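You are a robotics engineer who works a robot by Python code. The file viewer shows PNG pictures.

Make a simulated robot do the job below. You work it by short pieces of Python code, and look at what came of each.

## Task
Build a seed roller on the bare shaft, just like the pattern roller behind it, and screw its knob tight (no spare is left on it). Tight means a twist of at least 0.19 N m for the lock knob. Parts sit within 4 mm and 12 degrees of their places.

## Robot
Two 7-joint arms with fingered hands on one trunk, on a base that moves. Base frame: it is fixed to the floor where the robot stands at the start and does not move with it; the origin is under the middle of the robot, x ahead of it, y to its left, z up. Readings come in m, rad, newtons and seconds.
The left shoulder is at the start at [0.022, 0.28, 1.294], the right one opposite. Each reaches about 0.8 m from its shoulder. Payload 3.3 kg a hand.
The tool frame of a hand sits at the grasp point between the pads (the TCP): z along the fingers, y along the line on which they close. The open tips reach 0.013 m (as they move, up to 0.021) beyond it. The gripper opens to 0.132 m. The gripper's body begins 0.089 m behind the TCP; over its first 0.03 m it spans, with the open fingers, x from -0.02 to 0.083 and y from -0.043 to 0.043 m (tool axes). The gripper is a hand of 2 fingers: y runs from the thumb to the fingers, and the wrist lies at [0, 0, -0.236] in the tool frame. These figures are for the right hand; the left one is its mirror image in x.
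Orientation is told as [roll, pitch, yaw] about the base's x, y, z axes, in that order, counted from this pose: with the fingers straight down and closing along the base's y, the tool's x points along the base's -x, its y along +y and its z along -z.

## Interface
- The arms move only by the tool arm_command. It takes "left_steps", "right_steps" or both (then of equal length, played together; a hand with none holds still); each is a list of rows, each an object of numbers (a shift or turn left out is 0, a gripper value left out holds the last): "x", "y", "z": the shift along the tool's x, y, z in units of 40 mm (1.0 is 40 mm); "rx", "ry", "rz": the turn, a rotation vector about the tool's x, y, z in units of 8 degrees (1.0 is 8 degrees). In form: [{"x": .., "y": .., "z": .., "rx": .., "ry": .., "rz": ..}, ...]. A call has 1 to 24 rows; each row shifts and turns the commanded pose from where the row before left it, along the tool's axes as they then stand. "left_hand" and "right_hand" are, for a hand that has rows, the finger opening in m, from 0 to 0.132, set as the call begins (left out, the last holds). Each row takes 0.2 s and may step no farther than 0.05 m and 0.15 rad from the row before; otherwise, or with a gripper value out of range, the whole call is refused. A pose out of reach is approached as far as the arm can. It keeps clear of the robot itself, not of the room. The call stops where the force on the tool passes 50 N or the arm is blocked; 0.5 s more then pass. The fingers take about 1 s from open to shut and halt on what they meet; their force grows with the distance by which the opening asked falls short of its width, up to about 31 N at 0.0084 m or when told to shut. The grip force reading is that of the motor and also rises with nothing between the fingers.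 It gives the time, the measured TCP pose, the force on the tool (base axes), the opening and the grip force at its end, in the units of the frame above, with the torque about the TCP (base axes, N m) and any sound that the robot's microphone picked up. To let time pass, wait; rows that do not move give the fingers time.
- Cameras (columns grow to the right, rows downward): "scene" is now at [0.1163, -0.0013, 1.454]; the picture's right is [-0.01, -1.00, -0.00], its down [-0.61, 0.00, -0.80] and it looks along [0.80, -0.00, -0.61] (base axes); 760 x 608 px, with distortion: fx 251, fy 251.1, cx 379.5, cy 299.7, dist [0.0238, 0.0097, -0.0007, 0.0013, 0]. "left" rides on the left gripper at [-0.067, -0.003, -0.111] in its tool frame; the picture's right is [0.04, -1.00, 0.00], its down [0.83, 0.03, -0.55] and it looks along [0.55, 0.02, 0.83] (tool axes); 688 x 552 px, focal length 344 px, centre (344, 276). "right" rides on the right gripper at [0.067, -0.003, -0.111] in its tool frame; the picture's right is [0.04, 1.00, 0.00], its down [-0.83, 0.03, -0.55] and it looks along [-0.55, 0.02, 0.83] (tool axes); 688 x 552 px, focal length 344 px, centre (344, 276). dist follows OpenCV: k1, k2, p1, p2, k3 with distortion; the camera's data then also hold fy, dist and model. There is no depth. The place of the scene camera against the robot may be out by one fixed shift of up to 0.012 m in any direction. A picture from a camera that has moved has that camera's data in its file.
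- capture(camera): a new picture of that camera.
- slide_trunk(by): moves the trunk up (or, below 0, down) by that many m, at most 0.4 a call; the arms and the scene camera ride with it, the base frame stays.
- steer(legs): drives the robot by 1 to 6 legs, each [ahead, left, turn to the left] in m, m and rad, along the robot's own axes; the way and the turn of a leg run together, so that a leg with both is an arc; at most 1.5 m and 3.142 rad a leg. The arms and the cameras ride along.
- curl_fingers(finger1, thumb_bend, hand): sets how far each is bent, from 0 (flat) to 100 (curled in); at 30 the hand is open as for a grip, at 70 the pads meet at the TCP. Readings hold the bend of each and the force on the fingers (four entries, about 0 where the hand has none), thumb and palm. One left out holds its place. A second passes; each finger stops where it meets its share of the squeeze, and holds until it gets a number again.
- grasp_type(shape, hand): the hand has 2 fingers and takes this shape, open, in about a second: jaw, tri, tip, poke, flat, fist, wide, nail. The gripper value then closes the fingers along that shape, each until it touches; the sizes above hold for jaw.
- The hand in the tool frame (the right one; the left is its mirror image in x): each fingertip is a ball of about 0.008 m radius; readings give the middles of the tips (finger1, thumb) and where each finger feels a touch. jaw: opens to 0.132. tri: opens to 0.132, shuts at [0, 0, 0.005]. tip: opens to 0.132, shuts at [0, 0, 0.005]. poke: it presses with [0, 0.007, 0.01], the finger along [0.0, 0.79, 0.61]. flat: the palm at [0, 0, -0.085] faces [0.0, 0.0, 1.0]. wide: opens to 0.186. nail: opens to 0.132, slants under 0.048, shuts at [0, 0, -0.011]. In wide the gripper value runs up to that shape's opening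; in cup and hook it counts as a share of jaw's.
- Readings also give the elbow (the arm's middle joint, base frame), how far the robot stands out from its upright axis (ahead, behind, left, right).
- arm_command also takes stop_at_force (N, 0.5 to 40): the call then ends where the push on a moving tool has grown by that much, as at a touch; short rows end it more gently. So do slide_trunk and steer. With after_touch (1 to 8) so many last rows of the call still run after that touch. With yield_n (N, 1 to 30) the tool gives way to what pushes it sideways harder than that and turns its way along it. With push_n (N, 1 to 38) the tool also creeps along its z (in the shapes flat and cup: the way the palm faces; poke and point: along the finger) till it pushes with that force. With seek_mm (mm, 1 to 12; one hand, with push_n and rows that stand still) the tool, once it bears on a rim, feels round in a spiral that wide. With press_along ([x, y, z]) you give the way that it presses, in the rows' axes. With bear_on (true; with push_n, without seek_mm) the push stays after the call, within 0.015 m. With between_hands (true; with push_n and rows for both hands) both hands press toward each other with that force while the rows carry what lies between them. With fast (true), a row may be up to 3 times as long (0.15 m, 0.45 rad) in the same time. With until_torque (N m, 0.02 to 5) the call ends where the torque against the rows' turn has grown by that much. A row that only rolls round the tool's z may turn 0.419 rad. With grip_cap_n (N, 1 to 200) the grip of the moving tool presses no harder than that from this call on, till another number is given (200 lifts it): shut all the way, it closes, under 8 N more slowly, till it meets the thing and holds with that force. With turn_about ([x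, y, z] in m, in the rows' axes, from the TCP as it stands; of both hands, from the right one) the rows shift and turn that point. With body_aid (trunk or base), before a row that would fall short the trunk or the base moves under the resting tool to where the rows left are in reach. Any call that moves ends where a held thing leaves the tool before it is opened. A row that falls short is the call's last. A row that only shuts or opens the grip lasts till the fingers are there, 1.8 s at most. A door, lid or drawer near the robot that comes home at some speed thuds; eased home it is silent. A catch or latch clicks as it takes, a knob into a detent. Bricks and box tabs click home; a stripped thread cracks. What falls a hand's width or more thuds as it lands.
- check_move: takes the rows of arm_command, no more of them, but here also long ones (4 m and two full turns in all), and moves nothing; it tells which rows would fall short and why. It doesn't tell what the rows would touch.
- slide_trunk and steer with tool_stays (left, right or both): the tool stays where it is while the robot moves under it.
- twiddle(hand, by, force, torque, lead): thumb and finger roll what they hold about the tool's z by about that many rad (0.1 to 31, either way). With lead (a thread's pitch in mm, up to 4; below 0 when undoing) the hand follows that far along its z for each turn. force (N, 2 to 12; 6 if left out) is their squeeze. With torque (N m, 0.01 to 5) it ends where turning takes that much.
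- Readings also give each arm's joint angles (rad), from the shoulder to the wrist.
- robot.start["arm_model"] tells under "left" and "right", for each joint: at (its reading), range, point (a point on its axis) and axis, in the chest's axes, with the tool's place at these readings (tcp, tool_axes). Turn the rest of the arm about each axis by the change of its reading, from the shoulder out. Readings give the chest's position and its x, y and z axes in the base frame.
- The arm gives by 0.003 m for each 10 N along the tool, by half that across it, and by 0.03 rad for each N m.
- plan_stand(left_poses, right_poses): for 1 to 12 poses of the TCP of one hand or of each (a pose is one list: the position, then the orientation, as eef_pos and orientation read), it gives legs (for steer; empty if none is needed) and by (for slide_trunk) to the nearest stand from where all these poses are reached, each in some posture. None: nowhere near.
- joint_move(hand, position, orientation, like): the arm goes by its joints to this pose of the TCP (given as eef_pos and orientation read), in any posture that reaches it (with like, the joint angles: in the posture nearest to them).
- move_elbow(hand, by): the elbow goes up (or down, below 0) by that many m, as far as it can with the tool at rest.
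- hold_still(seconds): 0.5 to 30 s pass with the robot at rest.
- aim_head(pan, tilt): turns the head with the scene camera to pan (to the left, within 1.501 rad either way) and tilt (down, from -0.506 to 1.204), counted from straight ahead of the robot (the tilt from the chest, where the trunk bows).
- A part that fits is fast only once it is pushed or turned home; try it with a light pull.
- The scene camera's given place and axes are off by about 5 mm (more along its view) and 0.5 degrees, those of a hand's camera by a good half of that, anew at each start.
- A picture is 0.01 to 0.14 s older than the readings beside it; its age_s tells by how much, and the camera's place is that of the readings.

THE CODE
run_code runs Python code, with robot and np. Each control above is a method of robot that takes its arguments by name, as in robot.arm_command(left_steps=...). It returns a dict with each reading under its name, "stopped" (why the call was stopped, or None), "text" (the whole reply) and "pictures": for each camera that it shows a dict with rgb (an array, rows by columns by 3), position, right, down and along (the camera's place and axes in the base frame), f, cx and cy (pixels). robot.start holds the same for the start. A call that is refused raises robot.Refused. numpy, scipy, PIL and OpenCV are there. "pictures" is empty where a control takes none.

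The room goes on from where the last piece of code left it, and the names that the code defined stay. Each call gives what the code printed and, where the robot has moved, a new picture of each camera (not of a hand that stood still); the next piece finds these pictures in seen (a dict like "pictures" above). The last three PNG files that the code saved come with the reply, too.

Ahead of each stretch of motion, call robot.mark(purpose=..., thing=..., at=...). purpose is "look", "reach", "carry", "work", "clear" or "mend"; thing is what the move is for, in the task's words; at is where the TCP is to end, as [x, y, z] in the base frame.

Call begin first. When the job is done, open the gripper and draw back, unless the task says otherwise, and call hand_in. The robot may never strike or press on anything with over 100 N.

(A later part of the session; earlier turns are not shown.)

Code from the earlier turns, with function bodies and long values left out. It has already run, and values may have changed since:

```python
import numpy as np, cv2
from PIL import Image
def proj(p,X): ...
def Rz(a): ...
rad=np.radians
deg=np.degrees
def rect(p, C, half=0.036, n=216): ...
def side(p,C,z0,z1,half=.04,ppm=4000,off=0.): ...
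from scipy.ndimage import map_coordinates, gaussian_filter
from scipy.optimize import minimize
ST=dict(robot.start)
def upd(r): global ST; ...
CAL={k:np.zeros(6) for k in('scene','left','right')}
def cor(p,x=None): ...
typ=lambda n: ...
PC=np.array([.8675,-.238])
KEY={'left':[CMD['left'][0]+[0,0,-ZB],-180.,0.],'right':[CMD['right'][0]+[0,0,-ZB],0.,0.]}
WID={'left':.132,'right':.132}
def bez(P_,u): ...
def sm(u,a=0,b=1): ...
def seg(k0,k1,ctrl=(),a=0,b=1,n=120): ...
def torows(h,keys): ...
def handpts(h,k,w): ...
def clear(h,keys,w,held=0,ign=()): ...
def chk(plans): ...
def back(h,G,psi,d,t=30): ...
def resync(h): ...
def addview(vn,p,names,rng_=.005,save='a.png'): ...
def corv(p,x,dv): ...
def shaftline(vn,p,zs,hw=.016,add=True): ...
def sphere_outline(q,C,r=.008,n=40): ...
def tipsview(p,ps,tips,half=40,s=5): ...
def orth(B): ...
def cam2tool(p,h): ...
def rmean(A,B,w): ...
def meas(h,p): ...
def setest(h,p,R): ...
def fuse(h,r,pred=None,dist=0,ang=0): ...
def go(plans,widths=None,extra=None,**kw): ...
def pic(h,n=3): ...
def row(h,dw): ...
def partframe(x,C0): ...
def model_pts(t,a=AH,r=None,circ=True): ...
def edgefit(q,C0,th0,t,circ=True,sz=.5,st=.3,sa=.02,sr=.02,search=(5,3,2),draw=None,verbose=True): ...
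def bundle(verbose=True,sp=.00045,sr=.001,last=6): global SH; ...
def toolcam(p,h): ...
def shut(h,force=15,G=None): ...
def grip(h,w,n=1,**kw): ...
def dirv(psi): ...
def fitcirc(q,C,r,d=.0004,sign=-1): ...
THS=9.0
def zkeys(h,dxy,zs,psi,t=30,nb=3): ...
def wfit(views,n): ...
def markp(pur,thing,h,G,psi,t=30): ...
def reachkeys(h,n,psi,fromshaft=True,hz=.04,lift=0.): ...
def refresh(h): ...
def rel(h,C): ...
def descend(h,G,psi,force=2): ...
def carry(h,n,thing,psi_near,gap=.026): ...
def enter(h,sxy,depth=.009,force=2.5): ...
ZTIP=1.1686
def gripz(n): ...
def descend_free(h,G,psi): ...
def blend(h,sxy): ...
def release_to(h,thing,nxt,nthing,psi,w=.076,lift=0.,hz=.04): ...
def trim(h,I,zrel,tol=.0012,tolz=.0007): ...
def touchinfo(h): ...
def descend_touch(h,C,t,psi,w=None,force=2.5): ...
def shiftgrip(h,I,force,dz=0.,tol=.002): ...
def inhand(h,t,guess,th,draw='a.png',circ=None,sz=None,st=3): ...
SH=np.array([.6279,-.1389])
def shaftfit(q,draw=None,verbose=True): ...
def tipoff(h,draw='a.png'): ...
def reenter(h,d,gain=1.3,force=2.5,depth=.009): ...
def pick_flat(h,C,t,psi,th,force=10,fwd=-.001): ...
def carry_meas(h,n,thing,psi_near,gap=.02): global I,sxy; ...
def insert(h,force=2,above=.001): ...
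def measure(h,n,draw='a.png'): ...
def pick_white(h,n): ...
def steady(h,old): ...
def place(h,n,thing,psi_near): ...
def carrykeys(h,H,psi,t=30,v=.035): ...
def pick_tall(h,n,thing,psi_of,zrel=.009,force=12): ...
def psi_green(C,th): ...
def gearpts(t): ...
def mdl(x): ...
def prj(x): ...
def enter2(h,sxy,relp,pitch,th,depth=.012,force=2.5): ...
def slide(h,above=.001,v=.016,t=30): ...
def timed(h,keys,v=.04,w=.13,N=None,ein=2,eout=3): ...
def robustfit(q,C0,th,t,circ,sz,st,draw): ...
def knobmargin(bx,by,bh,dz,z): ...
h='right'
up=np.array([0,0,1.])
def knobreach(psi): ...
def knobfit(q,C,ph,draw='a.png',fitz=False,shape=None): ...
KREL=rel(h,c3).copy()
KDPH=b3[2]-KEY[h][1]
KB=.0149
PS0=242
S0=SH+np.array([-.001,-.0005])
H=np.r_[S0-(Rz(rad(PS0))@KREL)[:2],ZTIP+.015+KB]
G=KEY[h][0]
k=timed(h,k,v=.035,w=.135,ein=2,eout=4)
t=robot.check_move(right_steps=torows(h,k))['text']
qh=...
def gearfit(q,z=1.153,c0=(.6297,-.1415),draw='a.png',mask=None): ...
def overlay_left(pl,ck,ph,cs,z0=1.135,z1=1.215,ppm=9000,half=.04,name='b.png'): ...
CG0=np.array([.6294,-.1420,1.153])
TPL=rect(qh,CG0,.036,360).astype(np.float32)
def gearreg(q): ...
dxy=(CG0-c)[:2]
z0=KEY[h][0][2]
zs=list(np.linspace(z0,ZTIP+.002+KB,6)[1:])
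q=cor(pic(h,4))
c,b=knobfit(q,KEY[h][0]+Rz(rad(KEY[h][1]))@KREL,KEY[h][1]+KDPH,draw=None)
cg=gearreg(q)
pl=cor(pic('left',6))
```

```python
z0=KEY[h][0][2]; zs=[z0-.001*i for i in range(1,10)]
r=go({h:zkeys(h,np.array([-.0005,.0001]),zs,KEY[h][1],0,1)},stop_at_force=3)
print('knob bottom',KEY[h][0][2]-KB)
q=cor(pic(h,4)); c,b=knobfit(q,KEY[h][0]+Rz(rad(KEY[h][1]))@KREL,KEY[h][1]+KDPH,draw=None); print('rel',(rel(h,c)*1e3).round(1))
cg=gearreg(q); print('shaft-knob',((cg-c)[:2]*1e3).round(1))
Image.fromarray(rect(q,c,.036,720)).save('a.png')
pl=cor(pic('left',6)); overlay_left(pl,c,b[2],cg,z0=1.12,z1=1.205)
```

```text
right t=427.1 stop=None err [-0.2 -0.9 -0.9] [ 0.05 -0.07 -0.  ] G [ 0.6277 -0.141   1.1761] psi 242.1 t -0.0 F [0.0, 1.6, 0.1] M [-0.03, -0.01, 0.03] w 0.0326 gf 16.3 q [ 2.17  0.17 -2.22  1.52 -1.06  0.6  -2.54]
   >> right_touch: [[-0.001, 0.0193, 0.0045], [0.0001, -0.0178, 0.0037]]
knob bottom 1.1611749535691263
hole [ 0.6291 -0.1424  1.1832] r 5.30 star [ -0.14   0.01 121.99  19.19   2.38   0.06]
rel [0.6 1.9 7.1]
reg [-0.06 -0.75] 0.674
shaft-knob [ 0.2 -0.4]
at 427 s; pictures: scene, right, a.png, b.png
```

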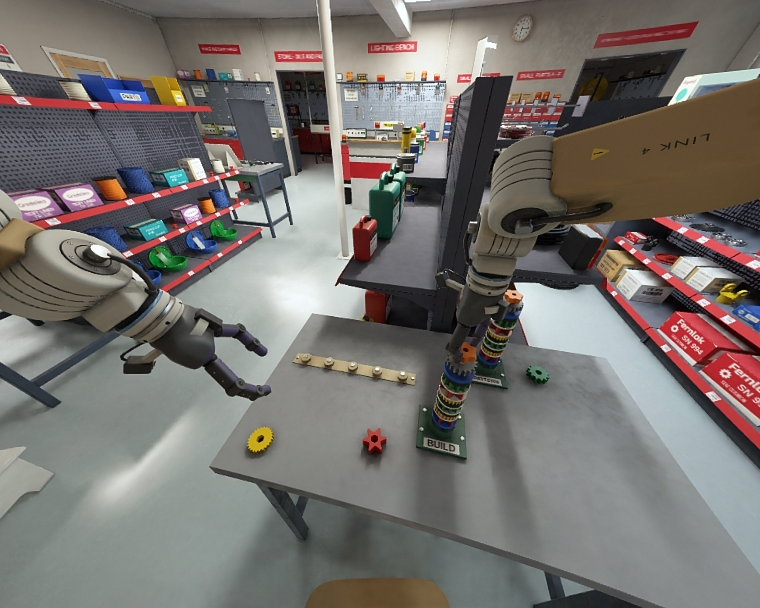

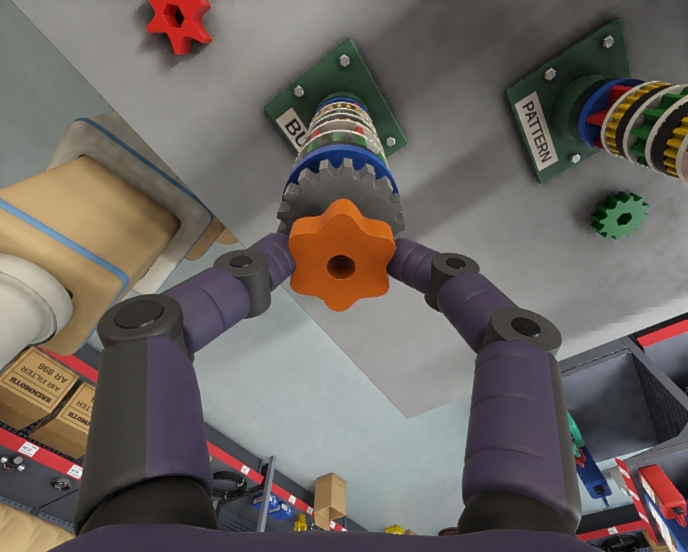

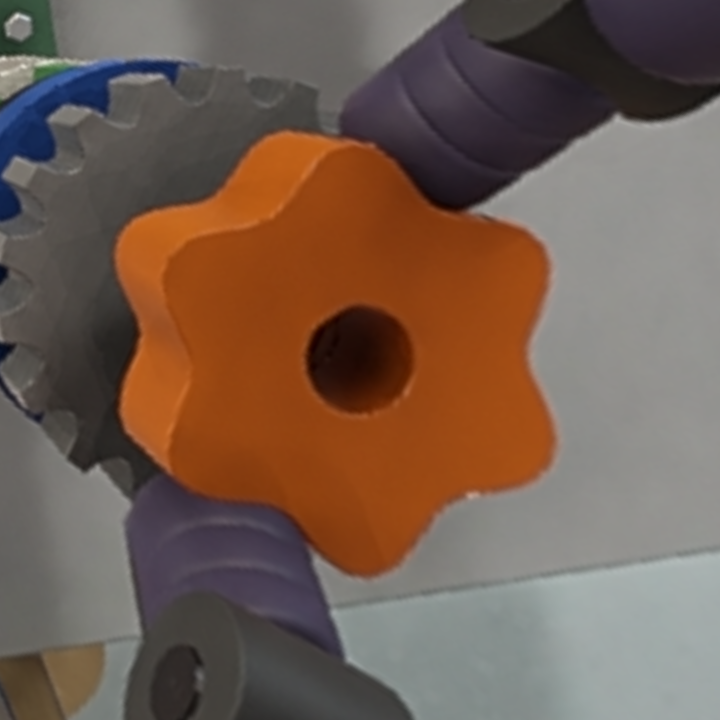

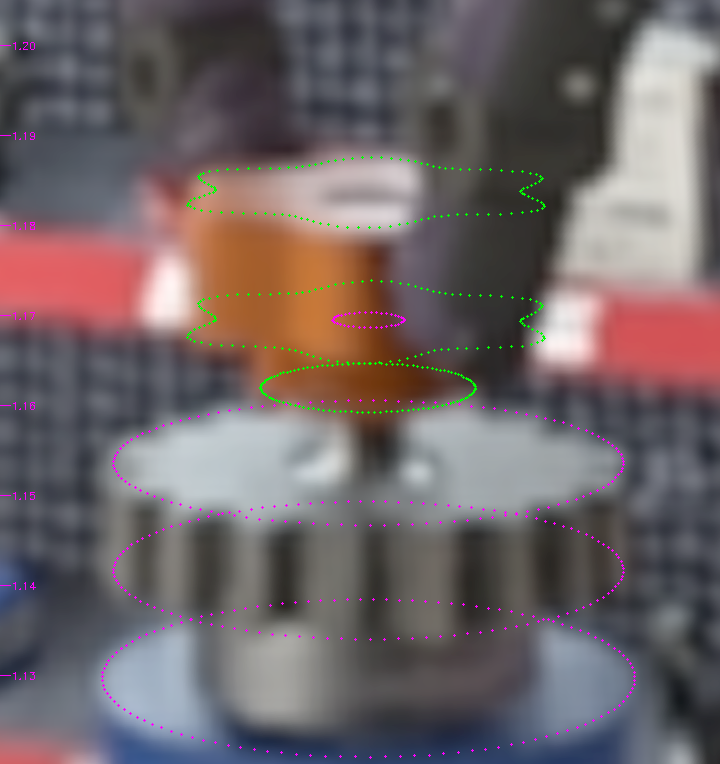

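```python
z0=KEY[h][0][2]; zs=[z0-.0008*i for i in range(1,10)]
r=go({h:zkeys(h,np.array([.0009,.0006]),zs,KEY[h][1],0,2)},stop_at_force=3)
print('knob bottom',KEY[h][0][2]-KB)
q=cor(pic(h,4)); c,b=knobfit(q,KEY[h][0]+Rz(rad(KEY[h][1]))@KREL,KEY[h][1]+KDPH,draw=None); print('rel',(rel(h,c)*1e3).round(1))
Image.fromarray(rect(q,c,.036,720)).save('a.png')
pl=cor(pic('left',6)); overlay_left(pl,c,b[2],cg,z0=1.12,z1=1.205)
print(r['text'].split('right_eef_pos')[1])
```

```text
right t=428.4 stop=stopped in row 4 (right hand): the force on the tool changed by as much as was asked; the commanded pose now lies on the row's line, as far along as the tool got err [0. 0. 0.] [0. 0. 0.] G [ 0.6278 -0.1388  1.1753] psi 242.1 t -0.1 F [0.3, 0.1, 1.4] M [0.0, -0.01, 0.0] w 0.0324 gf 15.8 q [ 2.16  0.16 -2.22  1.51 -1.06  0.61 -2.54]
   >> right_touch: [[0.0004, 0.0191, 0.0046], [0.001, -0.0178, 0.0037]]
knob bottom 1.1603974832504387
hole [ 0.6293 -0.1404  1.1824] r 5.34 star [ -0.2   -0.02 121.96  19.31   2.38   0.03]
rel [0.8 2.1 7.1]
: [0.6286, -0.1385, 1.1818]
right_orientation: [0.001, 0.001, -2.057]
right_ft_force: [0.3, 0.1, 1.4]
right_moment: [0.0, -0.01, 0.0]
right_gripper_width: 0.0324
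right_grip_force: 15.8
right_shape: jaw
right_bend: [61.0, 60.0]
right_finger forces: [15.1, 0.1, 0.0, 0.0, 15.6, 0.0]
right_fingertips: [[-0.0004, 0.0234, 0.0054], [0.0001, -0.0237, 0.0035]]
right_touch: [[0.0004, 0.0191, 0.0046], [0.001, -0.0178, 0.0037]]
right_joint angles: [2.162, 0.164, -2.225, 1.506, -1.061, 0.609, -2.541]
right_elbow: [0.5228, -0.3258, 1.5414]
right joints allow a turn about the tool's z of: [5.76, -0.524]
trunk travel left (down, up): [-0.673, 0.088]
robot x, y, heading: [0.1574, -0.1435, 0.375]
stands out: [0.511, 0.299, 0.562, 0.374]
chest position: [0.1659, -0.1407, 1.3907]
chest axes: [[0.93, 0.3676, -0.0049], [-0.3676, 0.93, -0.001], [0.0042, 0.0027, 1.0]]
head pan, tilt: [-0.005, 0.648]
stopped in row 4 (right hand): the force on the tool changed by as much as was asked; the commanded pose now lies on the row's line, as far along as the tool got
at 428 s; pictures: scene, a.png, b.png
```

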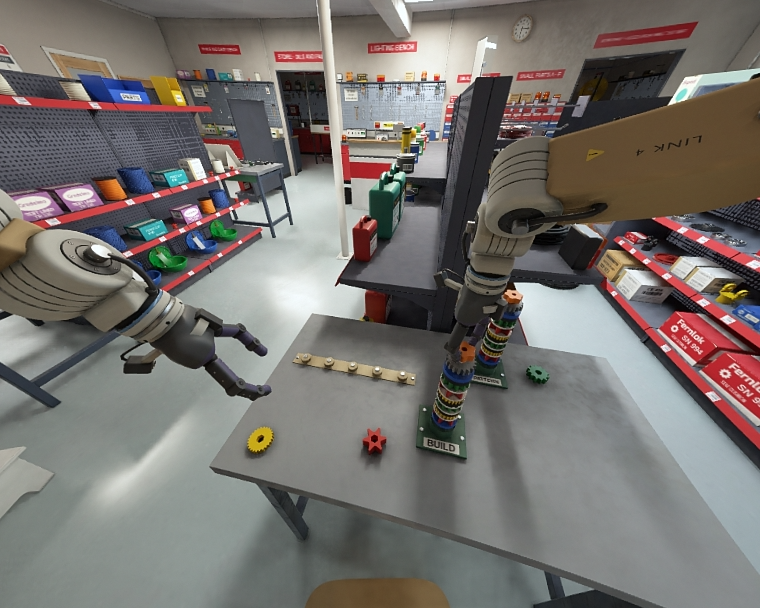

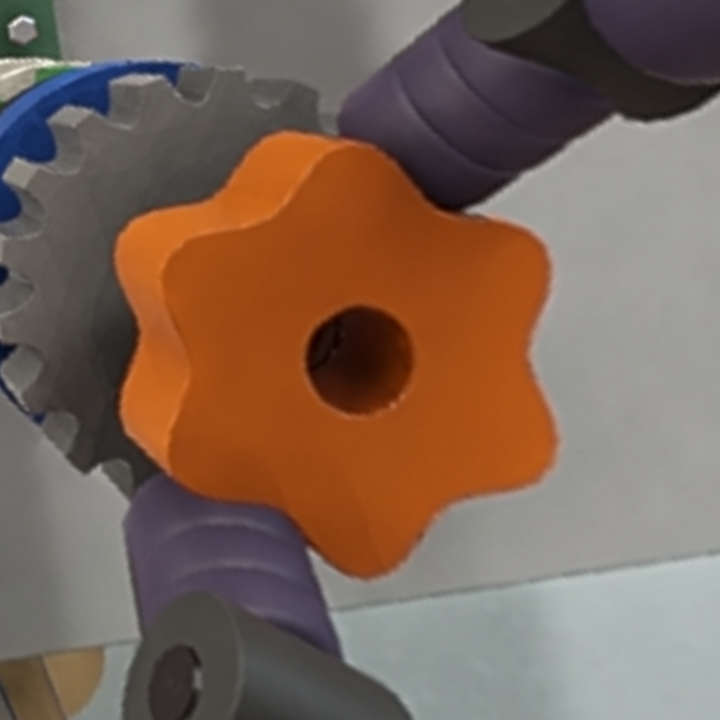

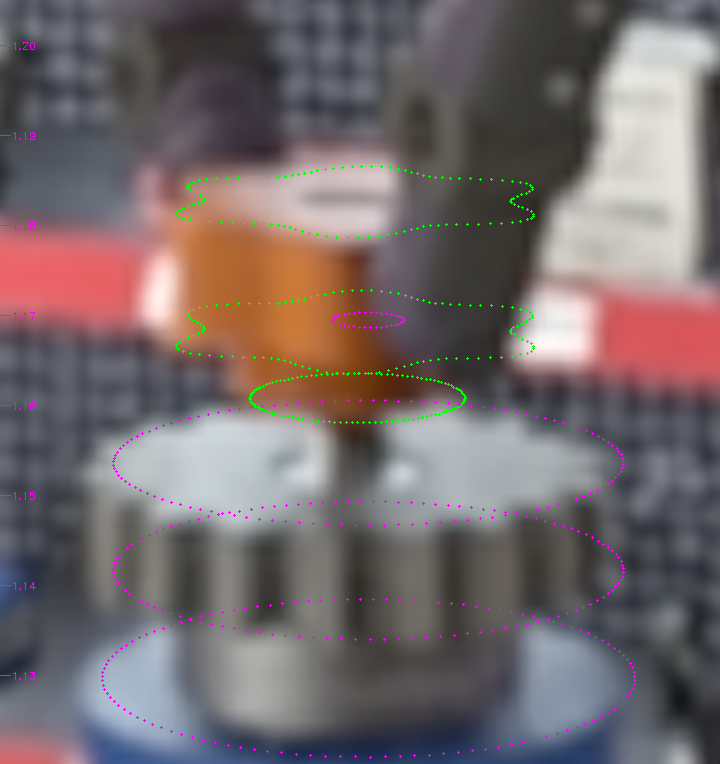

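```python
def rollrows(dg,top=23.6,ramp=(.5,.85)):
    a=abs(dg); rp=list(ramp)
    while rp and 2*sum(rp)*top>a: rp=rp[:-1]
    n=max(0,int(np.ceil((a-2*sum(rp)*top)/top-1e-6))); pr=np.array(rp+[1]*n+rp[::-1],float); pr*=a/pr.sum()
    return [dict(rz=float(np.sign(dg)*v/8)) for v in pr]
def sync(r,dg,lab):
    p0=KEY[h][1]; KEY[h][1]-=dg if r['stopped'] is None else deg(r['right_joint angles'][6]-Q7[0]); fuse(h,r); Q7[0]=r['right_joint angles'][6]
    print('%s t=%.1f stop=%s turned %.1f G %s tilt %.1f F %s M %s w %.4f gf %s q %s'%(lab,r['time'],r['stopped'],p0-KEY[h][1],KEY[h][0],KEY[h][2],r['right_ft_force'],r['right_moment'],r['right_gripper_width'],r['right_grip_force'],np.round(r['right_joint angles'],2)))
    for l in r['text'].split('\n'):
        if l.strip() and not l.startswith(('left_','right_','time','trunk','robot x','stands','chest','head')): print('   >>',l)
Q7=[r['right_joint angles'][6]]
def look(z0=1.12,z1=1.205):
    global q,c,b,pl
    q=cor(pic(h,3)); c,b=knobfit(q,KEY[h][0]+Rz(rad(KEY[h][1]))@KREL,KEY[h][1]+KDPH,draw=None); print('rel',(rel(h,c)*1e3).round(1),'phase in hand %.1f'%((b[2]-KEY[h][1]+30)%60-30))
    pl=cor(pic('left',6)); im=side(pl,SH,z0,z1,half=.04,ppm=9000); Image.fromarray(im).save('b.png')
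rows=rollrows(300); print(len(rows),robot.check_move(right_steps=rows)['text'])
markp('work','lock knob',h,KEY[h][0]-up*.0012,KEY[h][1]-300,0)
r=upd(robot.arm_command(right_steps=rows,push_n=3,until_torque=.15)); sync(r,300,'stroke 1'); look()
```

```text
15 every row is in reach
right fingertips at the last pose, as now bent (base frame): [[0.649, -0.127, 1.175], [0.608, -0.152, 1.176]]
stroke 1 t=431.9 stop=None turned 300.3 G [ 0.6276 -0.139   1.1737] tilt 0.3 F [-0.4, -0.2, 3.2] M [-0.02, 0.05, 0.05] w 0.0324 gf 15.8 q [ 1.94  0.22 -1.83  1.37 -1.48  0.38  2.51]
   >> right joints allow a turn about the tool's z of: [0.349, -5.76]
hole [ 0.6299 -0.1387  1.1808] r 5.36 star [  -0.06    0.14 -178.05   19.41    2.55    0.03]
rel [1.  2.1 7.1] phase in hand 0.2
at 432 s; pictures: scene, right, b.png
```

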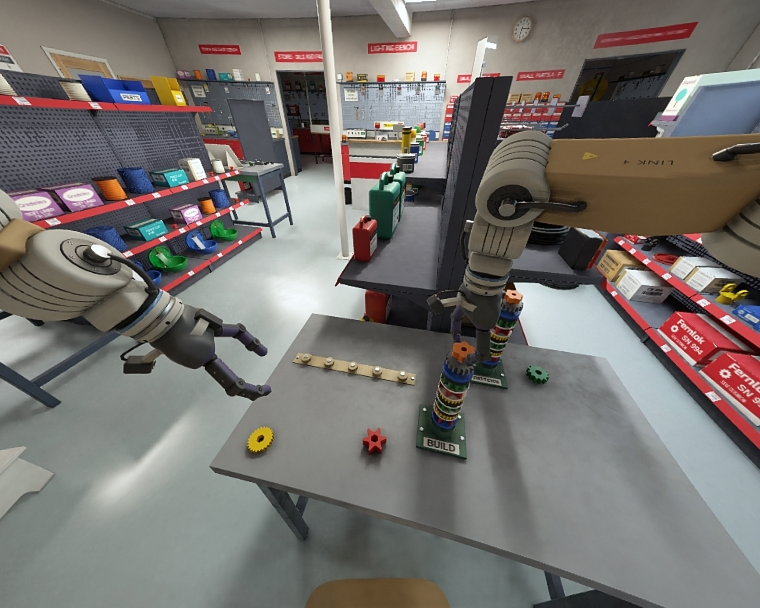

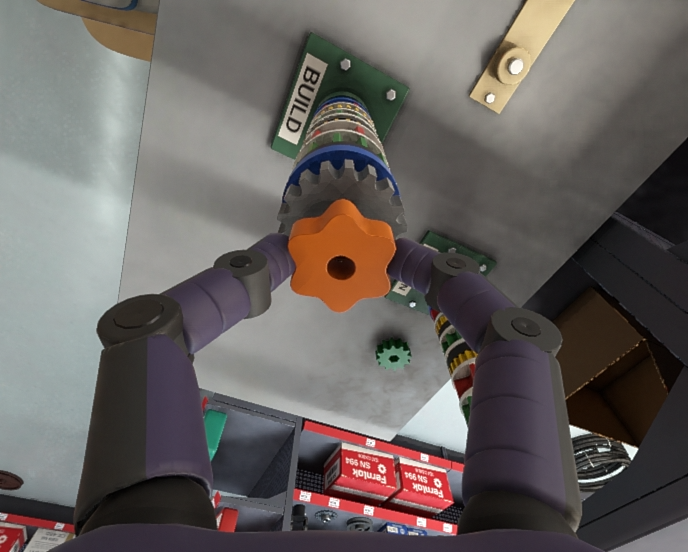

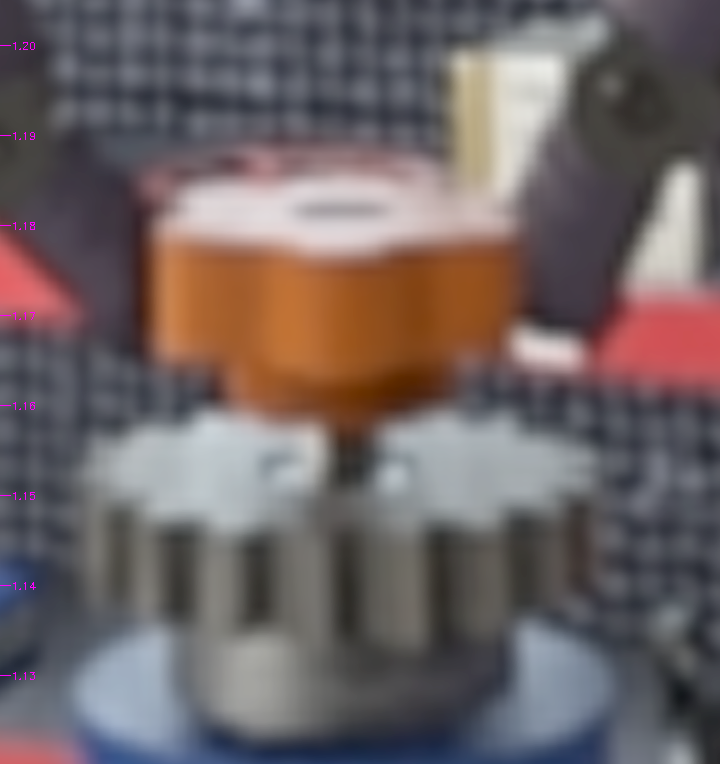

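```python
def back(dg=300):
    markp('reach','lock knob',h,KEY[h][0],KEY[h][1]+dg,0)
    r=upd(robot.arm_command(right_steps=[dict(x=0,y=0,z=0)]+rollrows(-dg),right_hand=.056)); WID[h]=.056; sync(r,-dg,'back'); return r
def holez(pl):
    im=side(pl,SH,1.165,1.19,half=.012,ppm=20000).astype(float).mean(2)[:,60:]
    im=gaussian_filter(im,(8,30)); d=gaussian_filter(im,(30,0))-im
    i,j=np.unravel_index(np.argmax((d*(gaussian_filter(im,(30,0))>150))[40:-40]),d[40:-40].shape); return 1.19-(i+40.5)/20000,(j+60.5)/20-12
print('before',holez(pl))
r=back(); look(); print(holez(pl))
```

```text
before (np.float64(1.181625), np.float64(-2.1750000000000007))
back t=436.5 stop=None turned -300.2 G [ 0.6286 -0.1394  1.1728] tilt 0.2 F [0.4, -0.1, 0.5] M [-0.02, 0.01, 0.03] w 0.0562 gf 0.0 q [ 2.18  0.14 -2.28  1.51 -0.99  0.64 -2.51]
   >> right joints allow a turn about the tool's z of: [5.585, -0.524]
hole [ 0.629  -0.1421  1.1799] r 5.43 star [ -0.27   0.09 122.05  19.44   2.44   0.05]
rel [2.3 1.7 7.1] phase in hand 0.1
(np.float64(1.181625), np.float64(-0.4250000000000007))
at 437 s; pictures: scene, right, b.png
```

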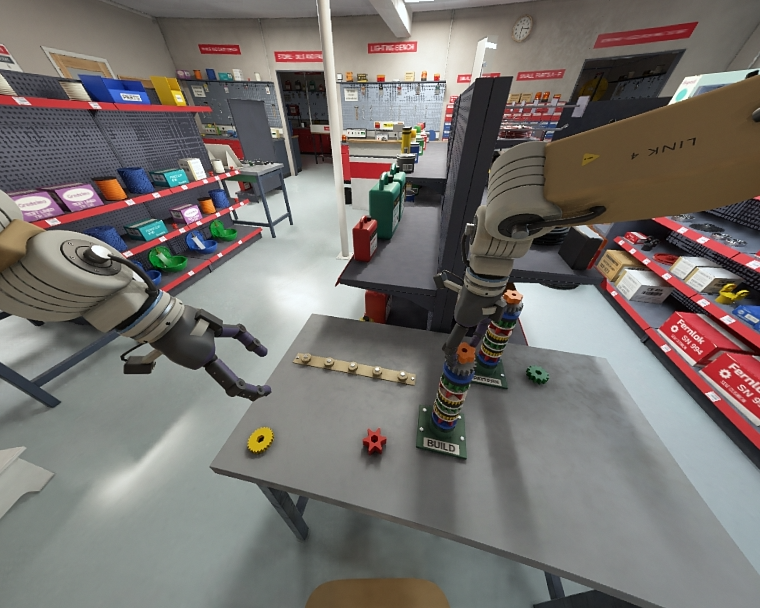

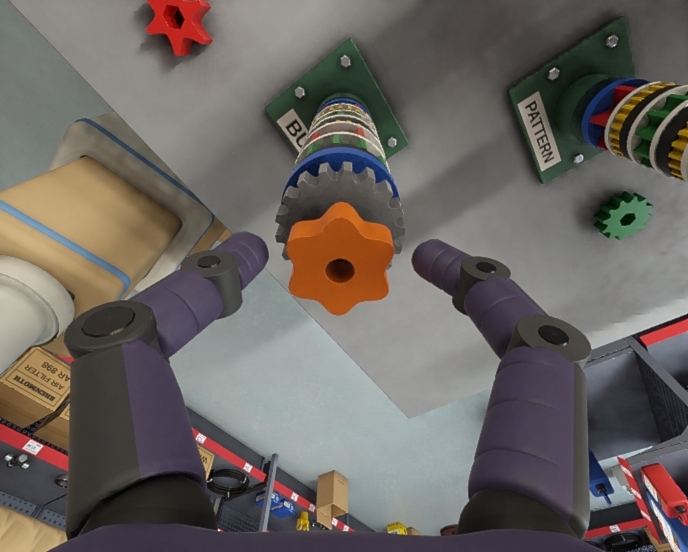

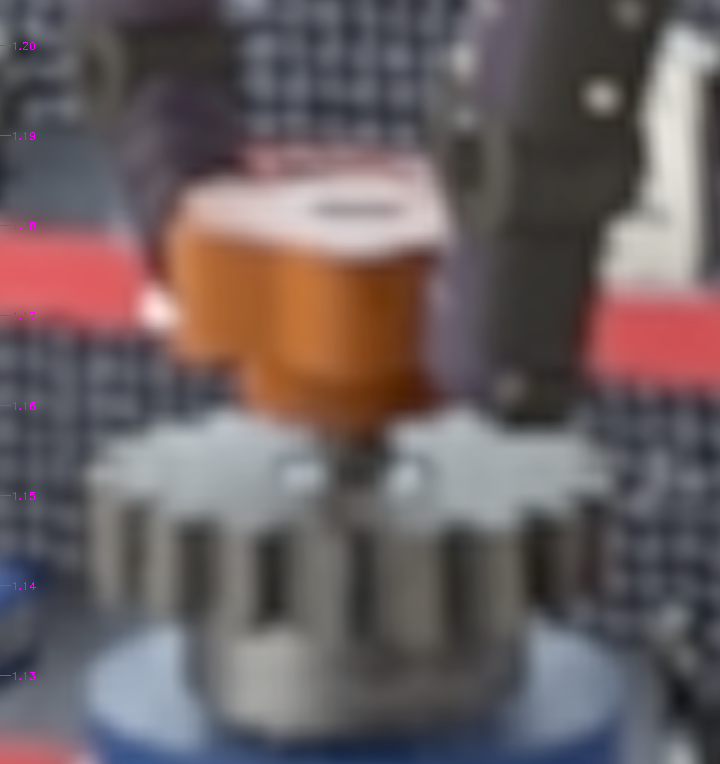

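```python
def regrip(force=16,corr=True):
    # close while taking out what is left of the offset to the knob (height from the side camera, centre from the hand camera)
    zt=holez(pl)[0]-ZOFF; cc,bb=knobfit(q,np.r_[c[:2],zt],b[2],draw=None)
    d=cc-(KEY[h][0]+Rz(rad(KEY[h][1]))@np.array([.0007,.0017,.0071])); d[:2]*=.6; d[np.abs(d)<.0003]=0
    dph=(bb[2]-KEY[h][1]+30)%60-30; print('   regrip shift',(d*1e3).round(1),'phase %.1f'%dph)
    assert np.abs(d).max()<.004 and abs(dph)<8
    r=upd(robot.arm_command(right_steps=[row(h,d) if corr else dict(x=0),dict(x=0,y=0,z=0)],right_hand=0.,grip_cap_n=force)); WID[h]=0; sync(r,0,'grip'); return r
def stroke(dg=300,push=2.5,tq=.15,**kw):
    markp('work','lock knob',h,KEY[h][0]-up*.0015*dg/360,KEY[h][1]-dg,0)
    r=upd(robot.arm_command(right_steps=rollrows(dg,**kw),push_n=push,until_torque=tq)); sync(r,dg,'stroke'); return r
ZOFF=1.1816-1.1808
for i in range(3):
    if i: back(); look()
    r=regrip()
    if not(.029<r['right_gripper_width']<.036 and r['right_grip_force']>10): print('odd grip'); break
    r=stroke(); look(); print('knob top',holez(pl))
    if r['stopped']: break
```

```text
hole [ 0.6293 -0.1416  1.1808] r 5.38 star [ -0.27   0.09 122.05  19.28   2.42   0.04]
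   regrip shift [-0.3 -0.5  0.9] phase 0.1
grip t=437.4 stop=None turned 0.1 G [ 0.6287 -0.1403  1.174 ] tilt 0.3 F [-0.7, -0.2, 0.1] M [0.01, 0.01, 0.01] w 0.0398 gf 0.1 q [ 2.18  0.15 -2.28  1.52 -1.    0.64 -2.51]
   >> right joints allow a turn about the tool's z of: [5.585, -0.524]
odd grip
at 437 s; pictures: scene, right
```

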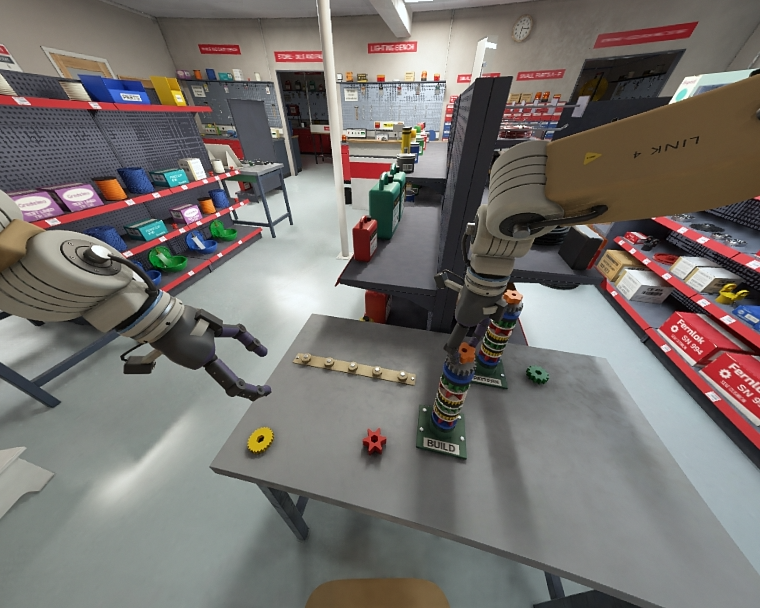

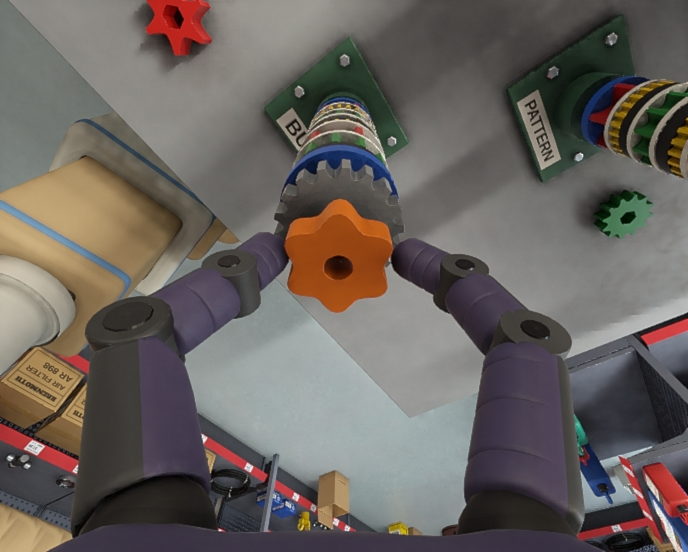

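```python
def firm(r,force=16):
    for j in range(3):
        if r['right_grip_force']>force*.8: break
        r=upd(robot.arm_command(right_steps=[dict(x=0,y=0,z=0)],right_hand=0.,grip_cap_n=force)); print('   closing',r['time'],r['right_gripper_width'],r['right_grip_force'])
    return r
def regrip(force=16):
    zt=holez(pl)[0]-ZOFF; cc,bb=knobfit(q,np.r_[c[:2],zt],b[2],draw=None)
    d=cc-(KEY[h][0]+Rz(rad(KEY[h][1]))@np.array([.0007,.0017,.0071])); d[:2]*=.6; d[np.abs(d)<.0004]=0
    dph=(bb[2]-KEY[h][1]+30)%60-30; print('   regrip shift',(d*1e3).round(1),'phase %.1f'%dph)
    assert np.abs(d).max()<.004 and abs(dph)<8
    r=upd(robot.arm_command(right_steps=[row(h,d)]+[dict(x=0,y=0,z=0)]*(3 if d.any() else 0),right_hand=0.,grip_cap_n=force)); WID[h]=0
    r=firm(r,force); sync(r,0,'grip'); return r
r=firm(r)
for i in range(3):
    if i: back(); look(); r=regrip()
    if not(.029<r['right_gripper_width']<.036 and r['right_grip_force']>10): print('odd grip'); break
    r=stroke(); look(); print('knob top',holez(pl))
    if r['stopped']: break
```

```text
closing 438.2 0.0328 16.0
stroke t=441.6 stop=None turned 299.9 G [ 0.6289 -0.1399  1.1722] tilt 0.1 F [-0.4, -0.5, 2.5] M [-0.01, -0.01, 0.05] w 0.0331 gf 15.7 q [ 1.93  0.24 -1.81  1.39 -1.48  0.36  2.52]
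   >> right joints allow a turn about the tool's z of: [0.349, -5.76]
hole [ 0.6307 -0.1406  1.1792] r 5.46 star [   0.06    0.09 -177.12   19.53    2.52    0.09]
rel [1.5 1.2 7.1] phase in hand 1.0
knob top (np.float64(1.180375), np.float64(-0.6750000000000007))
back t=446.1 stop=None turned -300.5 G [ 0.6293 -0.1413  1.1723] tilt 0.3 F [-0.6, -0.3, -0.2] M [-0.02, 0.0, 0.01] w 0.0565 gf 0.0 q [ 2.17  0.15 -2.26  1.51 -1.02  0.62 -2.53]
   >> right joints allow a turn about the tool's z of: [5.585, -0.524]
hole [ 0.6294 -0.1423  1.1794] r 5.43 star [ -0.23   0.04 122.72  19.47   2.48   0.04]
rel [0.8 0.5 7.1] phase in hand 0.3
hole [ 0.6294 -0.1422  1.1796] r 5.42 star [ -0.23   0.04 122.72  19.43   2.48   0.04]
   regrip shift [-0.6  0.   0. ] phase 0.3
grip t=448.1 stop=None turned 0.2 G [ 0.6276 -0.1407  1.1697] tilt 0.4 F [-0.2, 0.1, -0.6] M [0.01, -0.01, 0.01] w 0.0337 gf 15.8 q [ 2.17  0.15 -2.26  1.52 -1.02  0.62 -2.52]
   >> right joints allow a turn about the tool's z of: [5.585, -0.524]
stroke t=451.6 stop=None turned 300.3 G [ 0.6276 -0.1412  1.1686] tilt -0.0 F [0.9, 0.6, 0.8] M [0.03, -0.06, 0.03] w 0.0337 gf 16.5 q [ 1.92  0.24 -1.81  1.39 -1.48  0.36  2.51]
   >> right joints allow a turn about the tool's z of: [0.349, -5.76]
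hole [ 0.6299 -0.1413  1.1757] r 5.51 star [  -0.01    0.   -177.05   19.87    2.6     0.11]
rel [1.3 1.8 7.1] phase in hand 1.1
knob top (np.float64(1.1791749999999999), np.float64(-0.375))
back t=456.1 stop=None turned -300.7 G [ 0.6266 -0.1422  1.1679] tilt 0.2 F [0.7, 0.2, -0.2] M [-0.06, -0.02, 0.0] w 0.0560 gf 0.0 q [ 2.18  0.15 -2.3   1.54 -0.97  0.62 -2.49]
   >> right joints allow a turn about the tool's z of: [5.585, -0.524]
hole [ 0.6286 -0.1441  1.1749] r 5.53 star [ -0.32   0.04 123.05  19.93   2.52   0.06]
rel [0.8 2.6 7.1] phase in hand 0.5
hole [ 0.6295 -0.1421  1.1784] r 5.36 star [ -0.32   0.03 123.05  19.31   2.44   0.05]
   regrip shift [1.  0.9 3.4] phase 0.5
grip t=457.4 stop=None turned 0.3 G [ 0.6287 -0.14    1.171 ] tilt 0.2 F [-0.2, 0.2, -0.6] M [0.01, -0.01, -0.02] w 0.0343 gf 15.6 q [ 2.19  0.14 -2.3   1.53 -0.97  0.63 -2.5 ]
   >> right joints allow a turn about the tool's z of: [5.585, -0.524]
stroke t=460.9 stop=None turned 300.2 G [ 0.6292 -0.1411  1.1694] tilt 0.1 F [-1.5, 0.8, 0.9] M [0.01, -0.01, 0.05] w 0.0333 gf 16.0 q [ 1.93  0.23 -1.82  1.38 -1.48  0.37  2.5 ]
   >> right joints allow a turn about the tool's z of: [0.349, -5.76]
hole [ 0.6314 -0.1411  1.1765] r 5.43 star [  -0.03    0.13 -176.38   19.54    2.53    0.09]
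rel [1.2 1.9 7.1] phase in hand 1.6
knob top (np.float64(1.1782249999999999), np.float64(-1.3249999999999993))
at 461 s; pictures: scene, right, b.png
```

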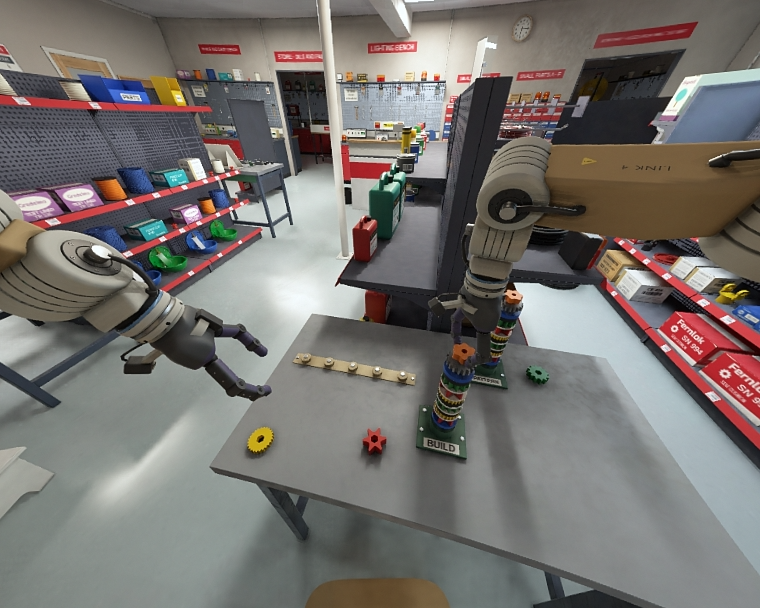

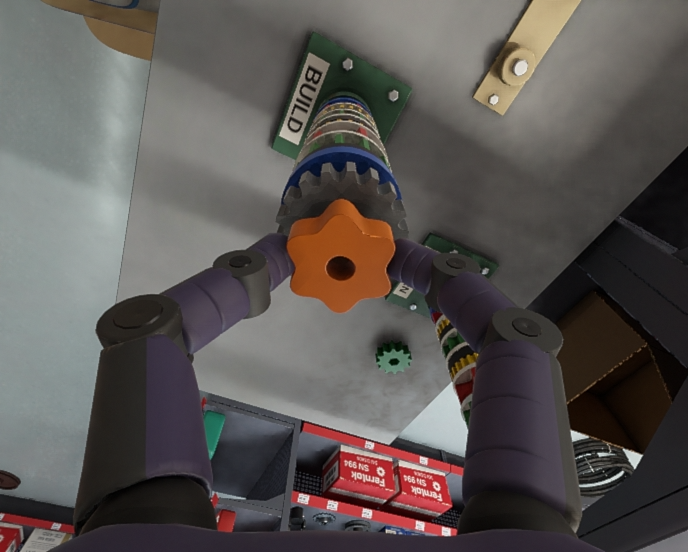

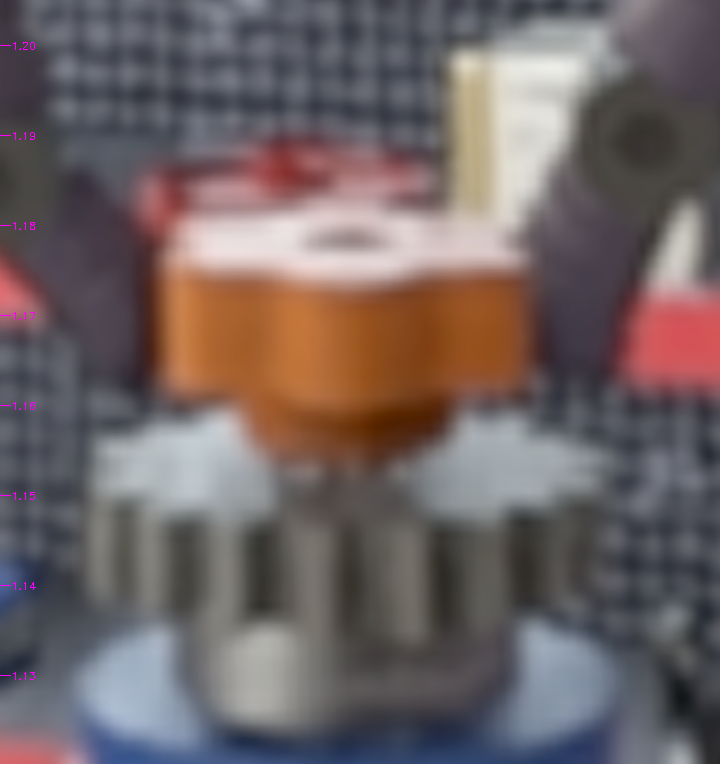

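```python
def regrip(force=16):
    zt=holez(pl)[0]-ZOFF; cc,bb=knobfit(q,np.r_[c[:2],zt],b[2],draw=None)
    d=cc-(KEY[h][0]+Rz(rad(KEY[h][1]))@np.array([.0007,.0017,.0071])); print('   offset',(d*1e3).round(1),end=' ')
    if np.abs(d).max()<.0017: d*=0
    d[:2]*=.6
    dph=(bb[2]-KEY[h][1]+30)%60-30; print('regrip shift',(d*1e3).round(1),'phase %.1f'%dph)
    assert np.abs(d).max()<.005 and abs(dph)<8
    r=upd(robot.arm_command(right_steps=[row(h,d)]+[dict(x=0,y=0,z=0)]*(3 if d.any() else 0),right_hand=0.,grip_cap_n=force)); WID[h]=0
    r=firm(r,force); sync(r,0,'grip'); return r
back(); look(); r=regrip()
if .029<r['right_gripper_width']<.036 and r['right_grip_force']>10:
    r=stroke(); look(); print('knob top',holez(pl))
pl=cor(pic('left',12))
A=side(pl,SH,1.12,1.195,half=.036,ppm=9000); B=side(pl,PC,1.12,1.195,half=.036,ppm=9000)
Image.fromarray(np.hstack([A,B])).save('b.png')
```

```text
back t=465.3 stop=None turned -300.2 G [ 0.6286 -0.1402  1.1681] tilt 0.3 F [-0.5, -0.9, -0.6] M [0.0, 0.04, -0.02] w 0.0561 gf 0.1 q [ 2.17  0.15 -2.26  1.51 -1.01  0.62 -2.52]
   >> right joints allow a turn about the tool's z of: [5.585, -0.524]
hole [ 0.6296 -0.1426  1.1752] r 5.43 star [ -0.31   0.04 123.64  19.51   2.47   0.02]
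rel [1.7 1.9 7.1] phase in hand 1.4
hole [ 0.6301 -0.1415  1.1771] r 5.33 star [ -0.31   0.04 123.64  19.16   2.42   0.02]
   offset [0.3 0.2 1.9] regrip shift [0.2 0.1 1.9] phase 1.4
grip t=466.5 stop=None turned 0.2 G [ 0.6278 -0.1411  1.1708] tilt 0.3 F [0.2, -0.5, -0.8] M [-0.04, -0.01, 0.02] w 0.0339 gf 15.8 q [ 2.17  0.16 -2.26  1.52 -1.02  0.62 -2.52]
   >> right joints allow a turn about the tool's z of: [5.585, -0.524]
stroke t=469.6 stop=stopped in row 14 (right hand): the torque grew by the amount asked; the commanded pose is now the measured one turned 244.3 G [ 0.6276 -0.1403  1.169 ] tilt -0.3 F [0.2, 1.1, 0.8] M [0.01, 0.0, -0.08] w 0.0328 gf 16.3 q [ 1.94  0.24 -1.84  1.39 -1.46  0.38  1.54]
   >> right joints allow a turn about the tool's z of: [1.396, -4.887]
   >> stopped in row 14 (right hand): the torque grew by the amount asked; the commanded pose is now the measured one
hole [ 0.6273 -0.1382  1.1761] r 5.40 star [   0.1     0.01 -118.67   19.51    2.48   -0.03]
rel [-0.4  2.1  7.1] phase in hand 3.6
knob top (np.float64(1.1769749999999999), np.float64(0.025000000000000355))
at 470 s; pictures: scene, right, b.png
```

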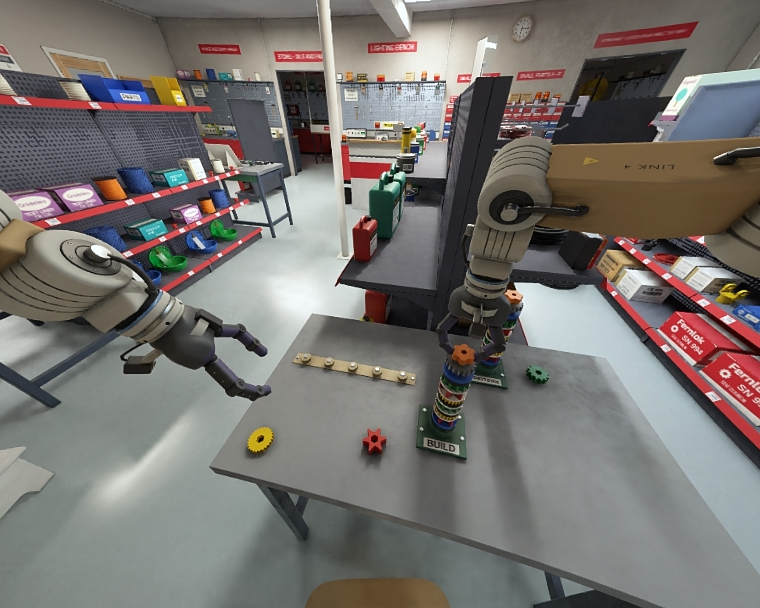

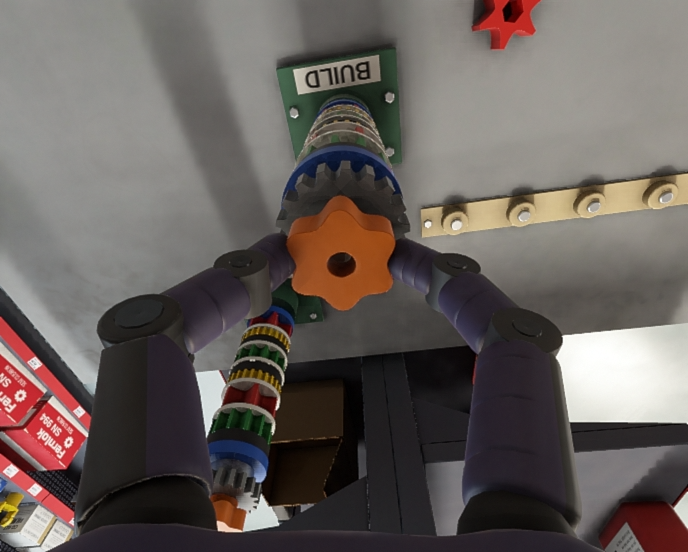

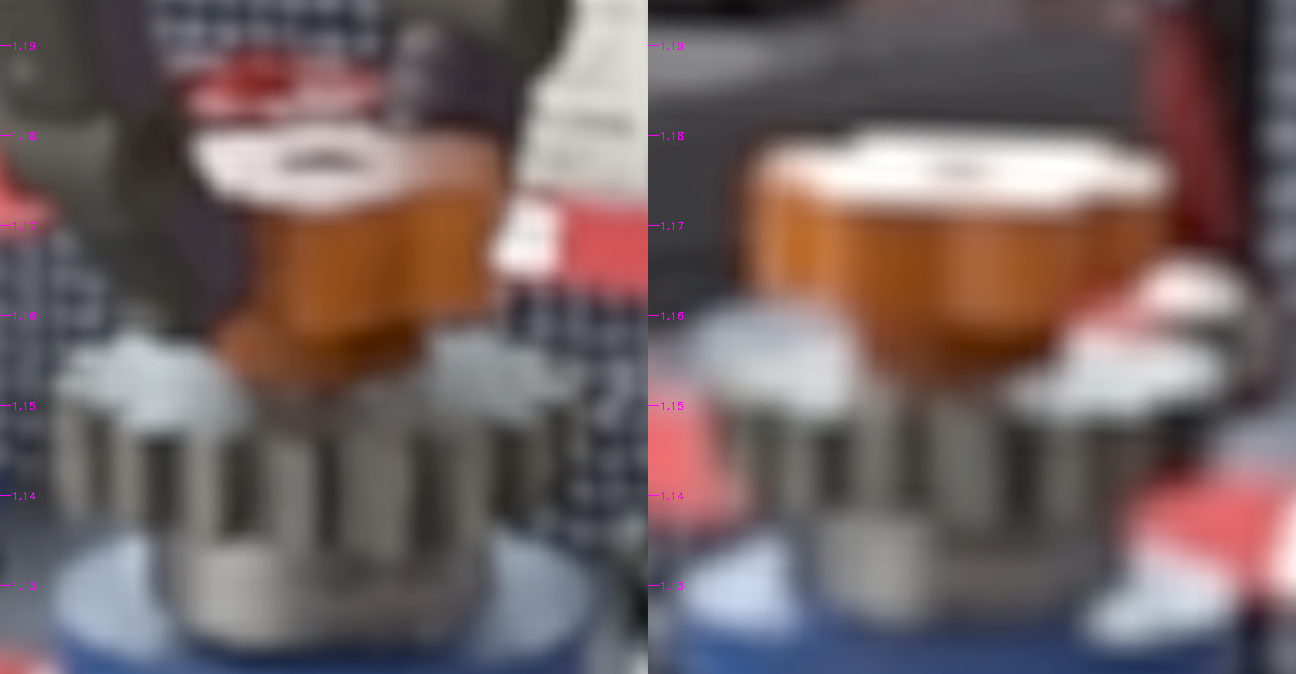

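```python
for i in range(4):
    r=robot.capture(camera='right'); print(list(r.keys()) if i==0 else '', r.get('right_moment'), r.get('right_ft_force'))
print(ST['right_finger forces'],ST['right_touch'],ST['right_fingertips'])
q=cor(pic(h,6)); zt=holez(pl)[0]-ZOFF; c,b=knobfit(q,np.r_[c[:2],zt],b[2]); print(KEY[h],(rel(h,c)*1e3).round(1))
ps=cor(pic('scene',8)) if 'scene' in CAL else pic('scene',8)
A=side(ps,SH,1.10,1.21,half=.04,ppm=7000); B=side(ps,PC,1.10,1.21,half=.04,ppm=7000)
Image.fromarray(np.hstack([A,B])).save('b.png')
```

```text
['stopped', 'text', 'taken', 'pictures'] None None
 None None
 None None
 None None
[15.2, 0.0, 0.1, 0.0, 15.1, 0.1] [[0.0003, 0.0197, 0.0048], [-0.0006, -0.0178, 0.0045]] [[0.0003, 0.0235, 0.0055], [0.001, -0.0238, 0.0046]]
hole [ 0.6272 -0.1382  1.1762] r 5.40 star [   0.1     0.01 -118.67   19.49    2.48   -0.03]
[array([ 0.6276, -0.1403,  1.169 ]), np.float64(-2.229465563558648), np.float64(-0.26195971737828927)] [-0.5  2.1  7.2]
at 470 s; pictures: a.png, b.png
```

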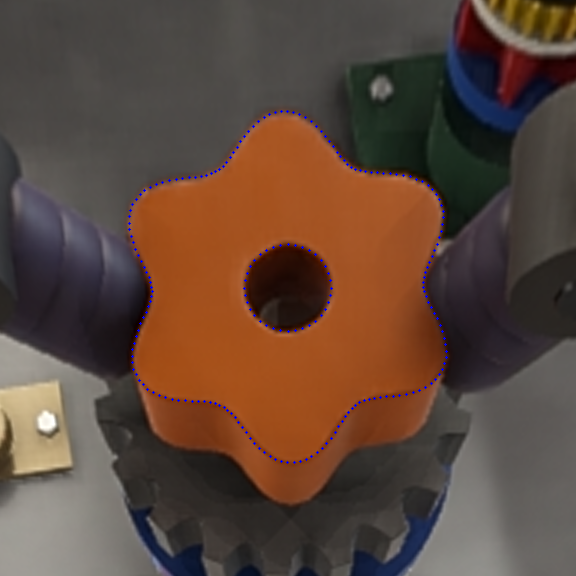

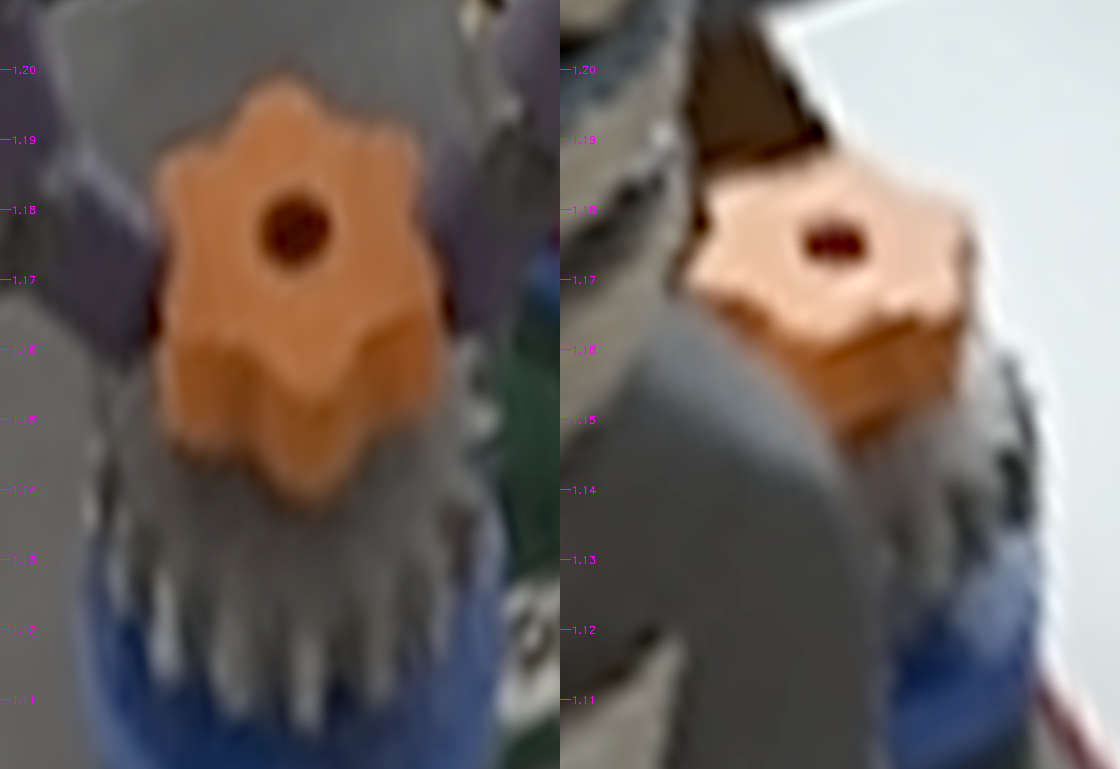

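```python
markp('work','lock knob',h,KEY[h][0],KEY[h][1]-12,0)
r=upd(robot.arm_command(right_steps=[dict(x=0,y=0,z=0)]*2,right_hand=0.,grip_cap_n=26)); sync(r,0,'firm')
M0=r['right_moment'][2]
r=upd(robot.arm_command(right_steps=[dict(rz=1/8)]*12,until_torque=float(np.clip(.22-M0,.15,.3)))); sync(r,12,'tighten')
q=cor(pic(h,4)); c,b=knobfit(q,np.r_[c[:2],zt],b[2]); print('phase in hand %.1f'%((b[2]-KEY[h][1]+30)%60-30),r['right_touch'],r['right_fingertips'])
```

```text
firm t=470.2 stop=None turned 0.0 G [ 0.6277 -0.1405  1.1688] tilt -0.3 F [0.5, -0.2, 0.9] M [0.02, -0.01, 0.0] w 0.0324 gf 26.0 q [ 1.94  0.24 -1.84  1.39 -1.46  0.38  1.54]
   >> right joints allow a turn about the tool's z of: [1.396, -4.887]
tighten t=472.3 stop=stopped in row 7 (right hand): the torque grew by the amount asked; the commanded pose is now the measured one turned 5.5 G [ 0.628  -0.1405  1.1684] tilt -0.4 F [1.2, -0.7, 0.2] M [-0.02, -0.02, 0.18] w 0.0323 gf 26.3 q [ 2.01  0.22 -1.98  1.43 -1.33  0.47  1.69]
   >> right joints allow a turn about the tool's z of: [1.222, -4.887]
   >> stopped in row 7 (right hand): the torque grew by the amount asked; the commanded pose is now the measured one
hole [ 0.6276 -0.1381  1.1762] r 5.40 star [   0.18    0.04 -122.72   19.35    2.49    0.08]
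phase in hand 5.0 [[0.0001, 0.0188, 0.0055], [0.0017, -0.0173, 0.0035]] [[0.0003, 0.0235, 0.0055], [-0.0009, -0.023, 0.0039]]
at 472 s; pictures: scene, right, a.png
```

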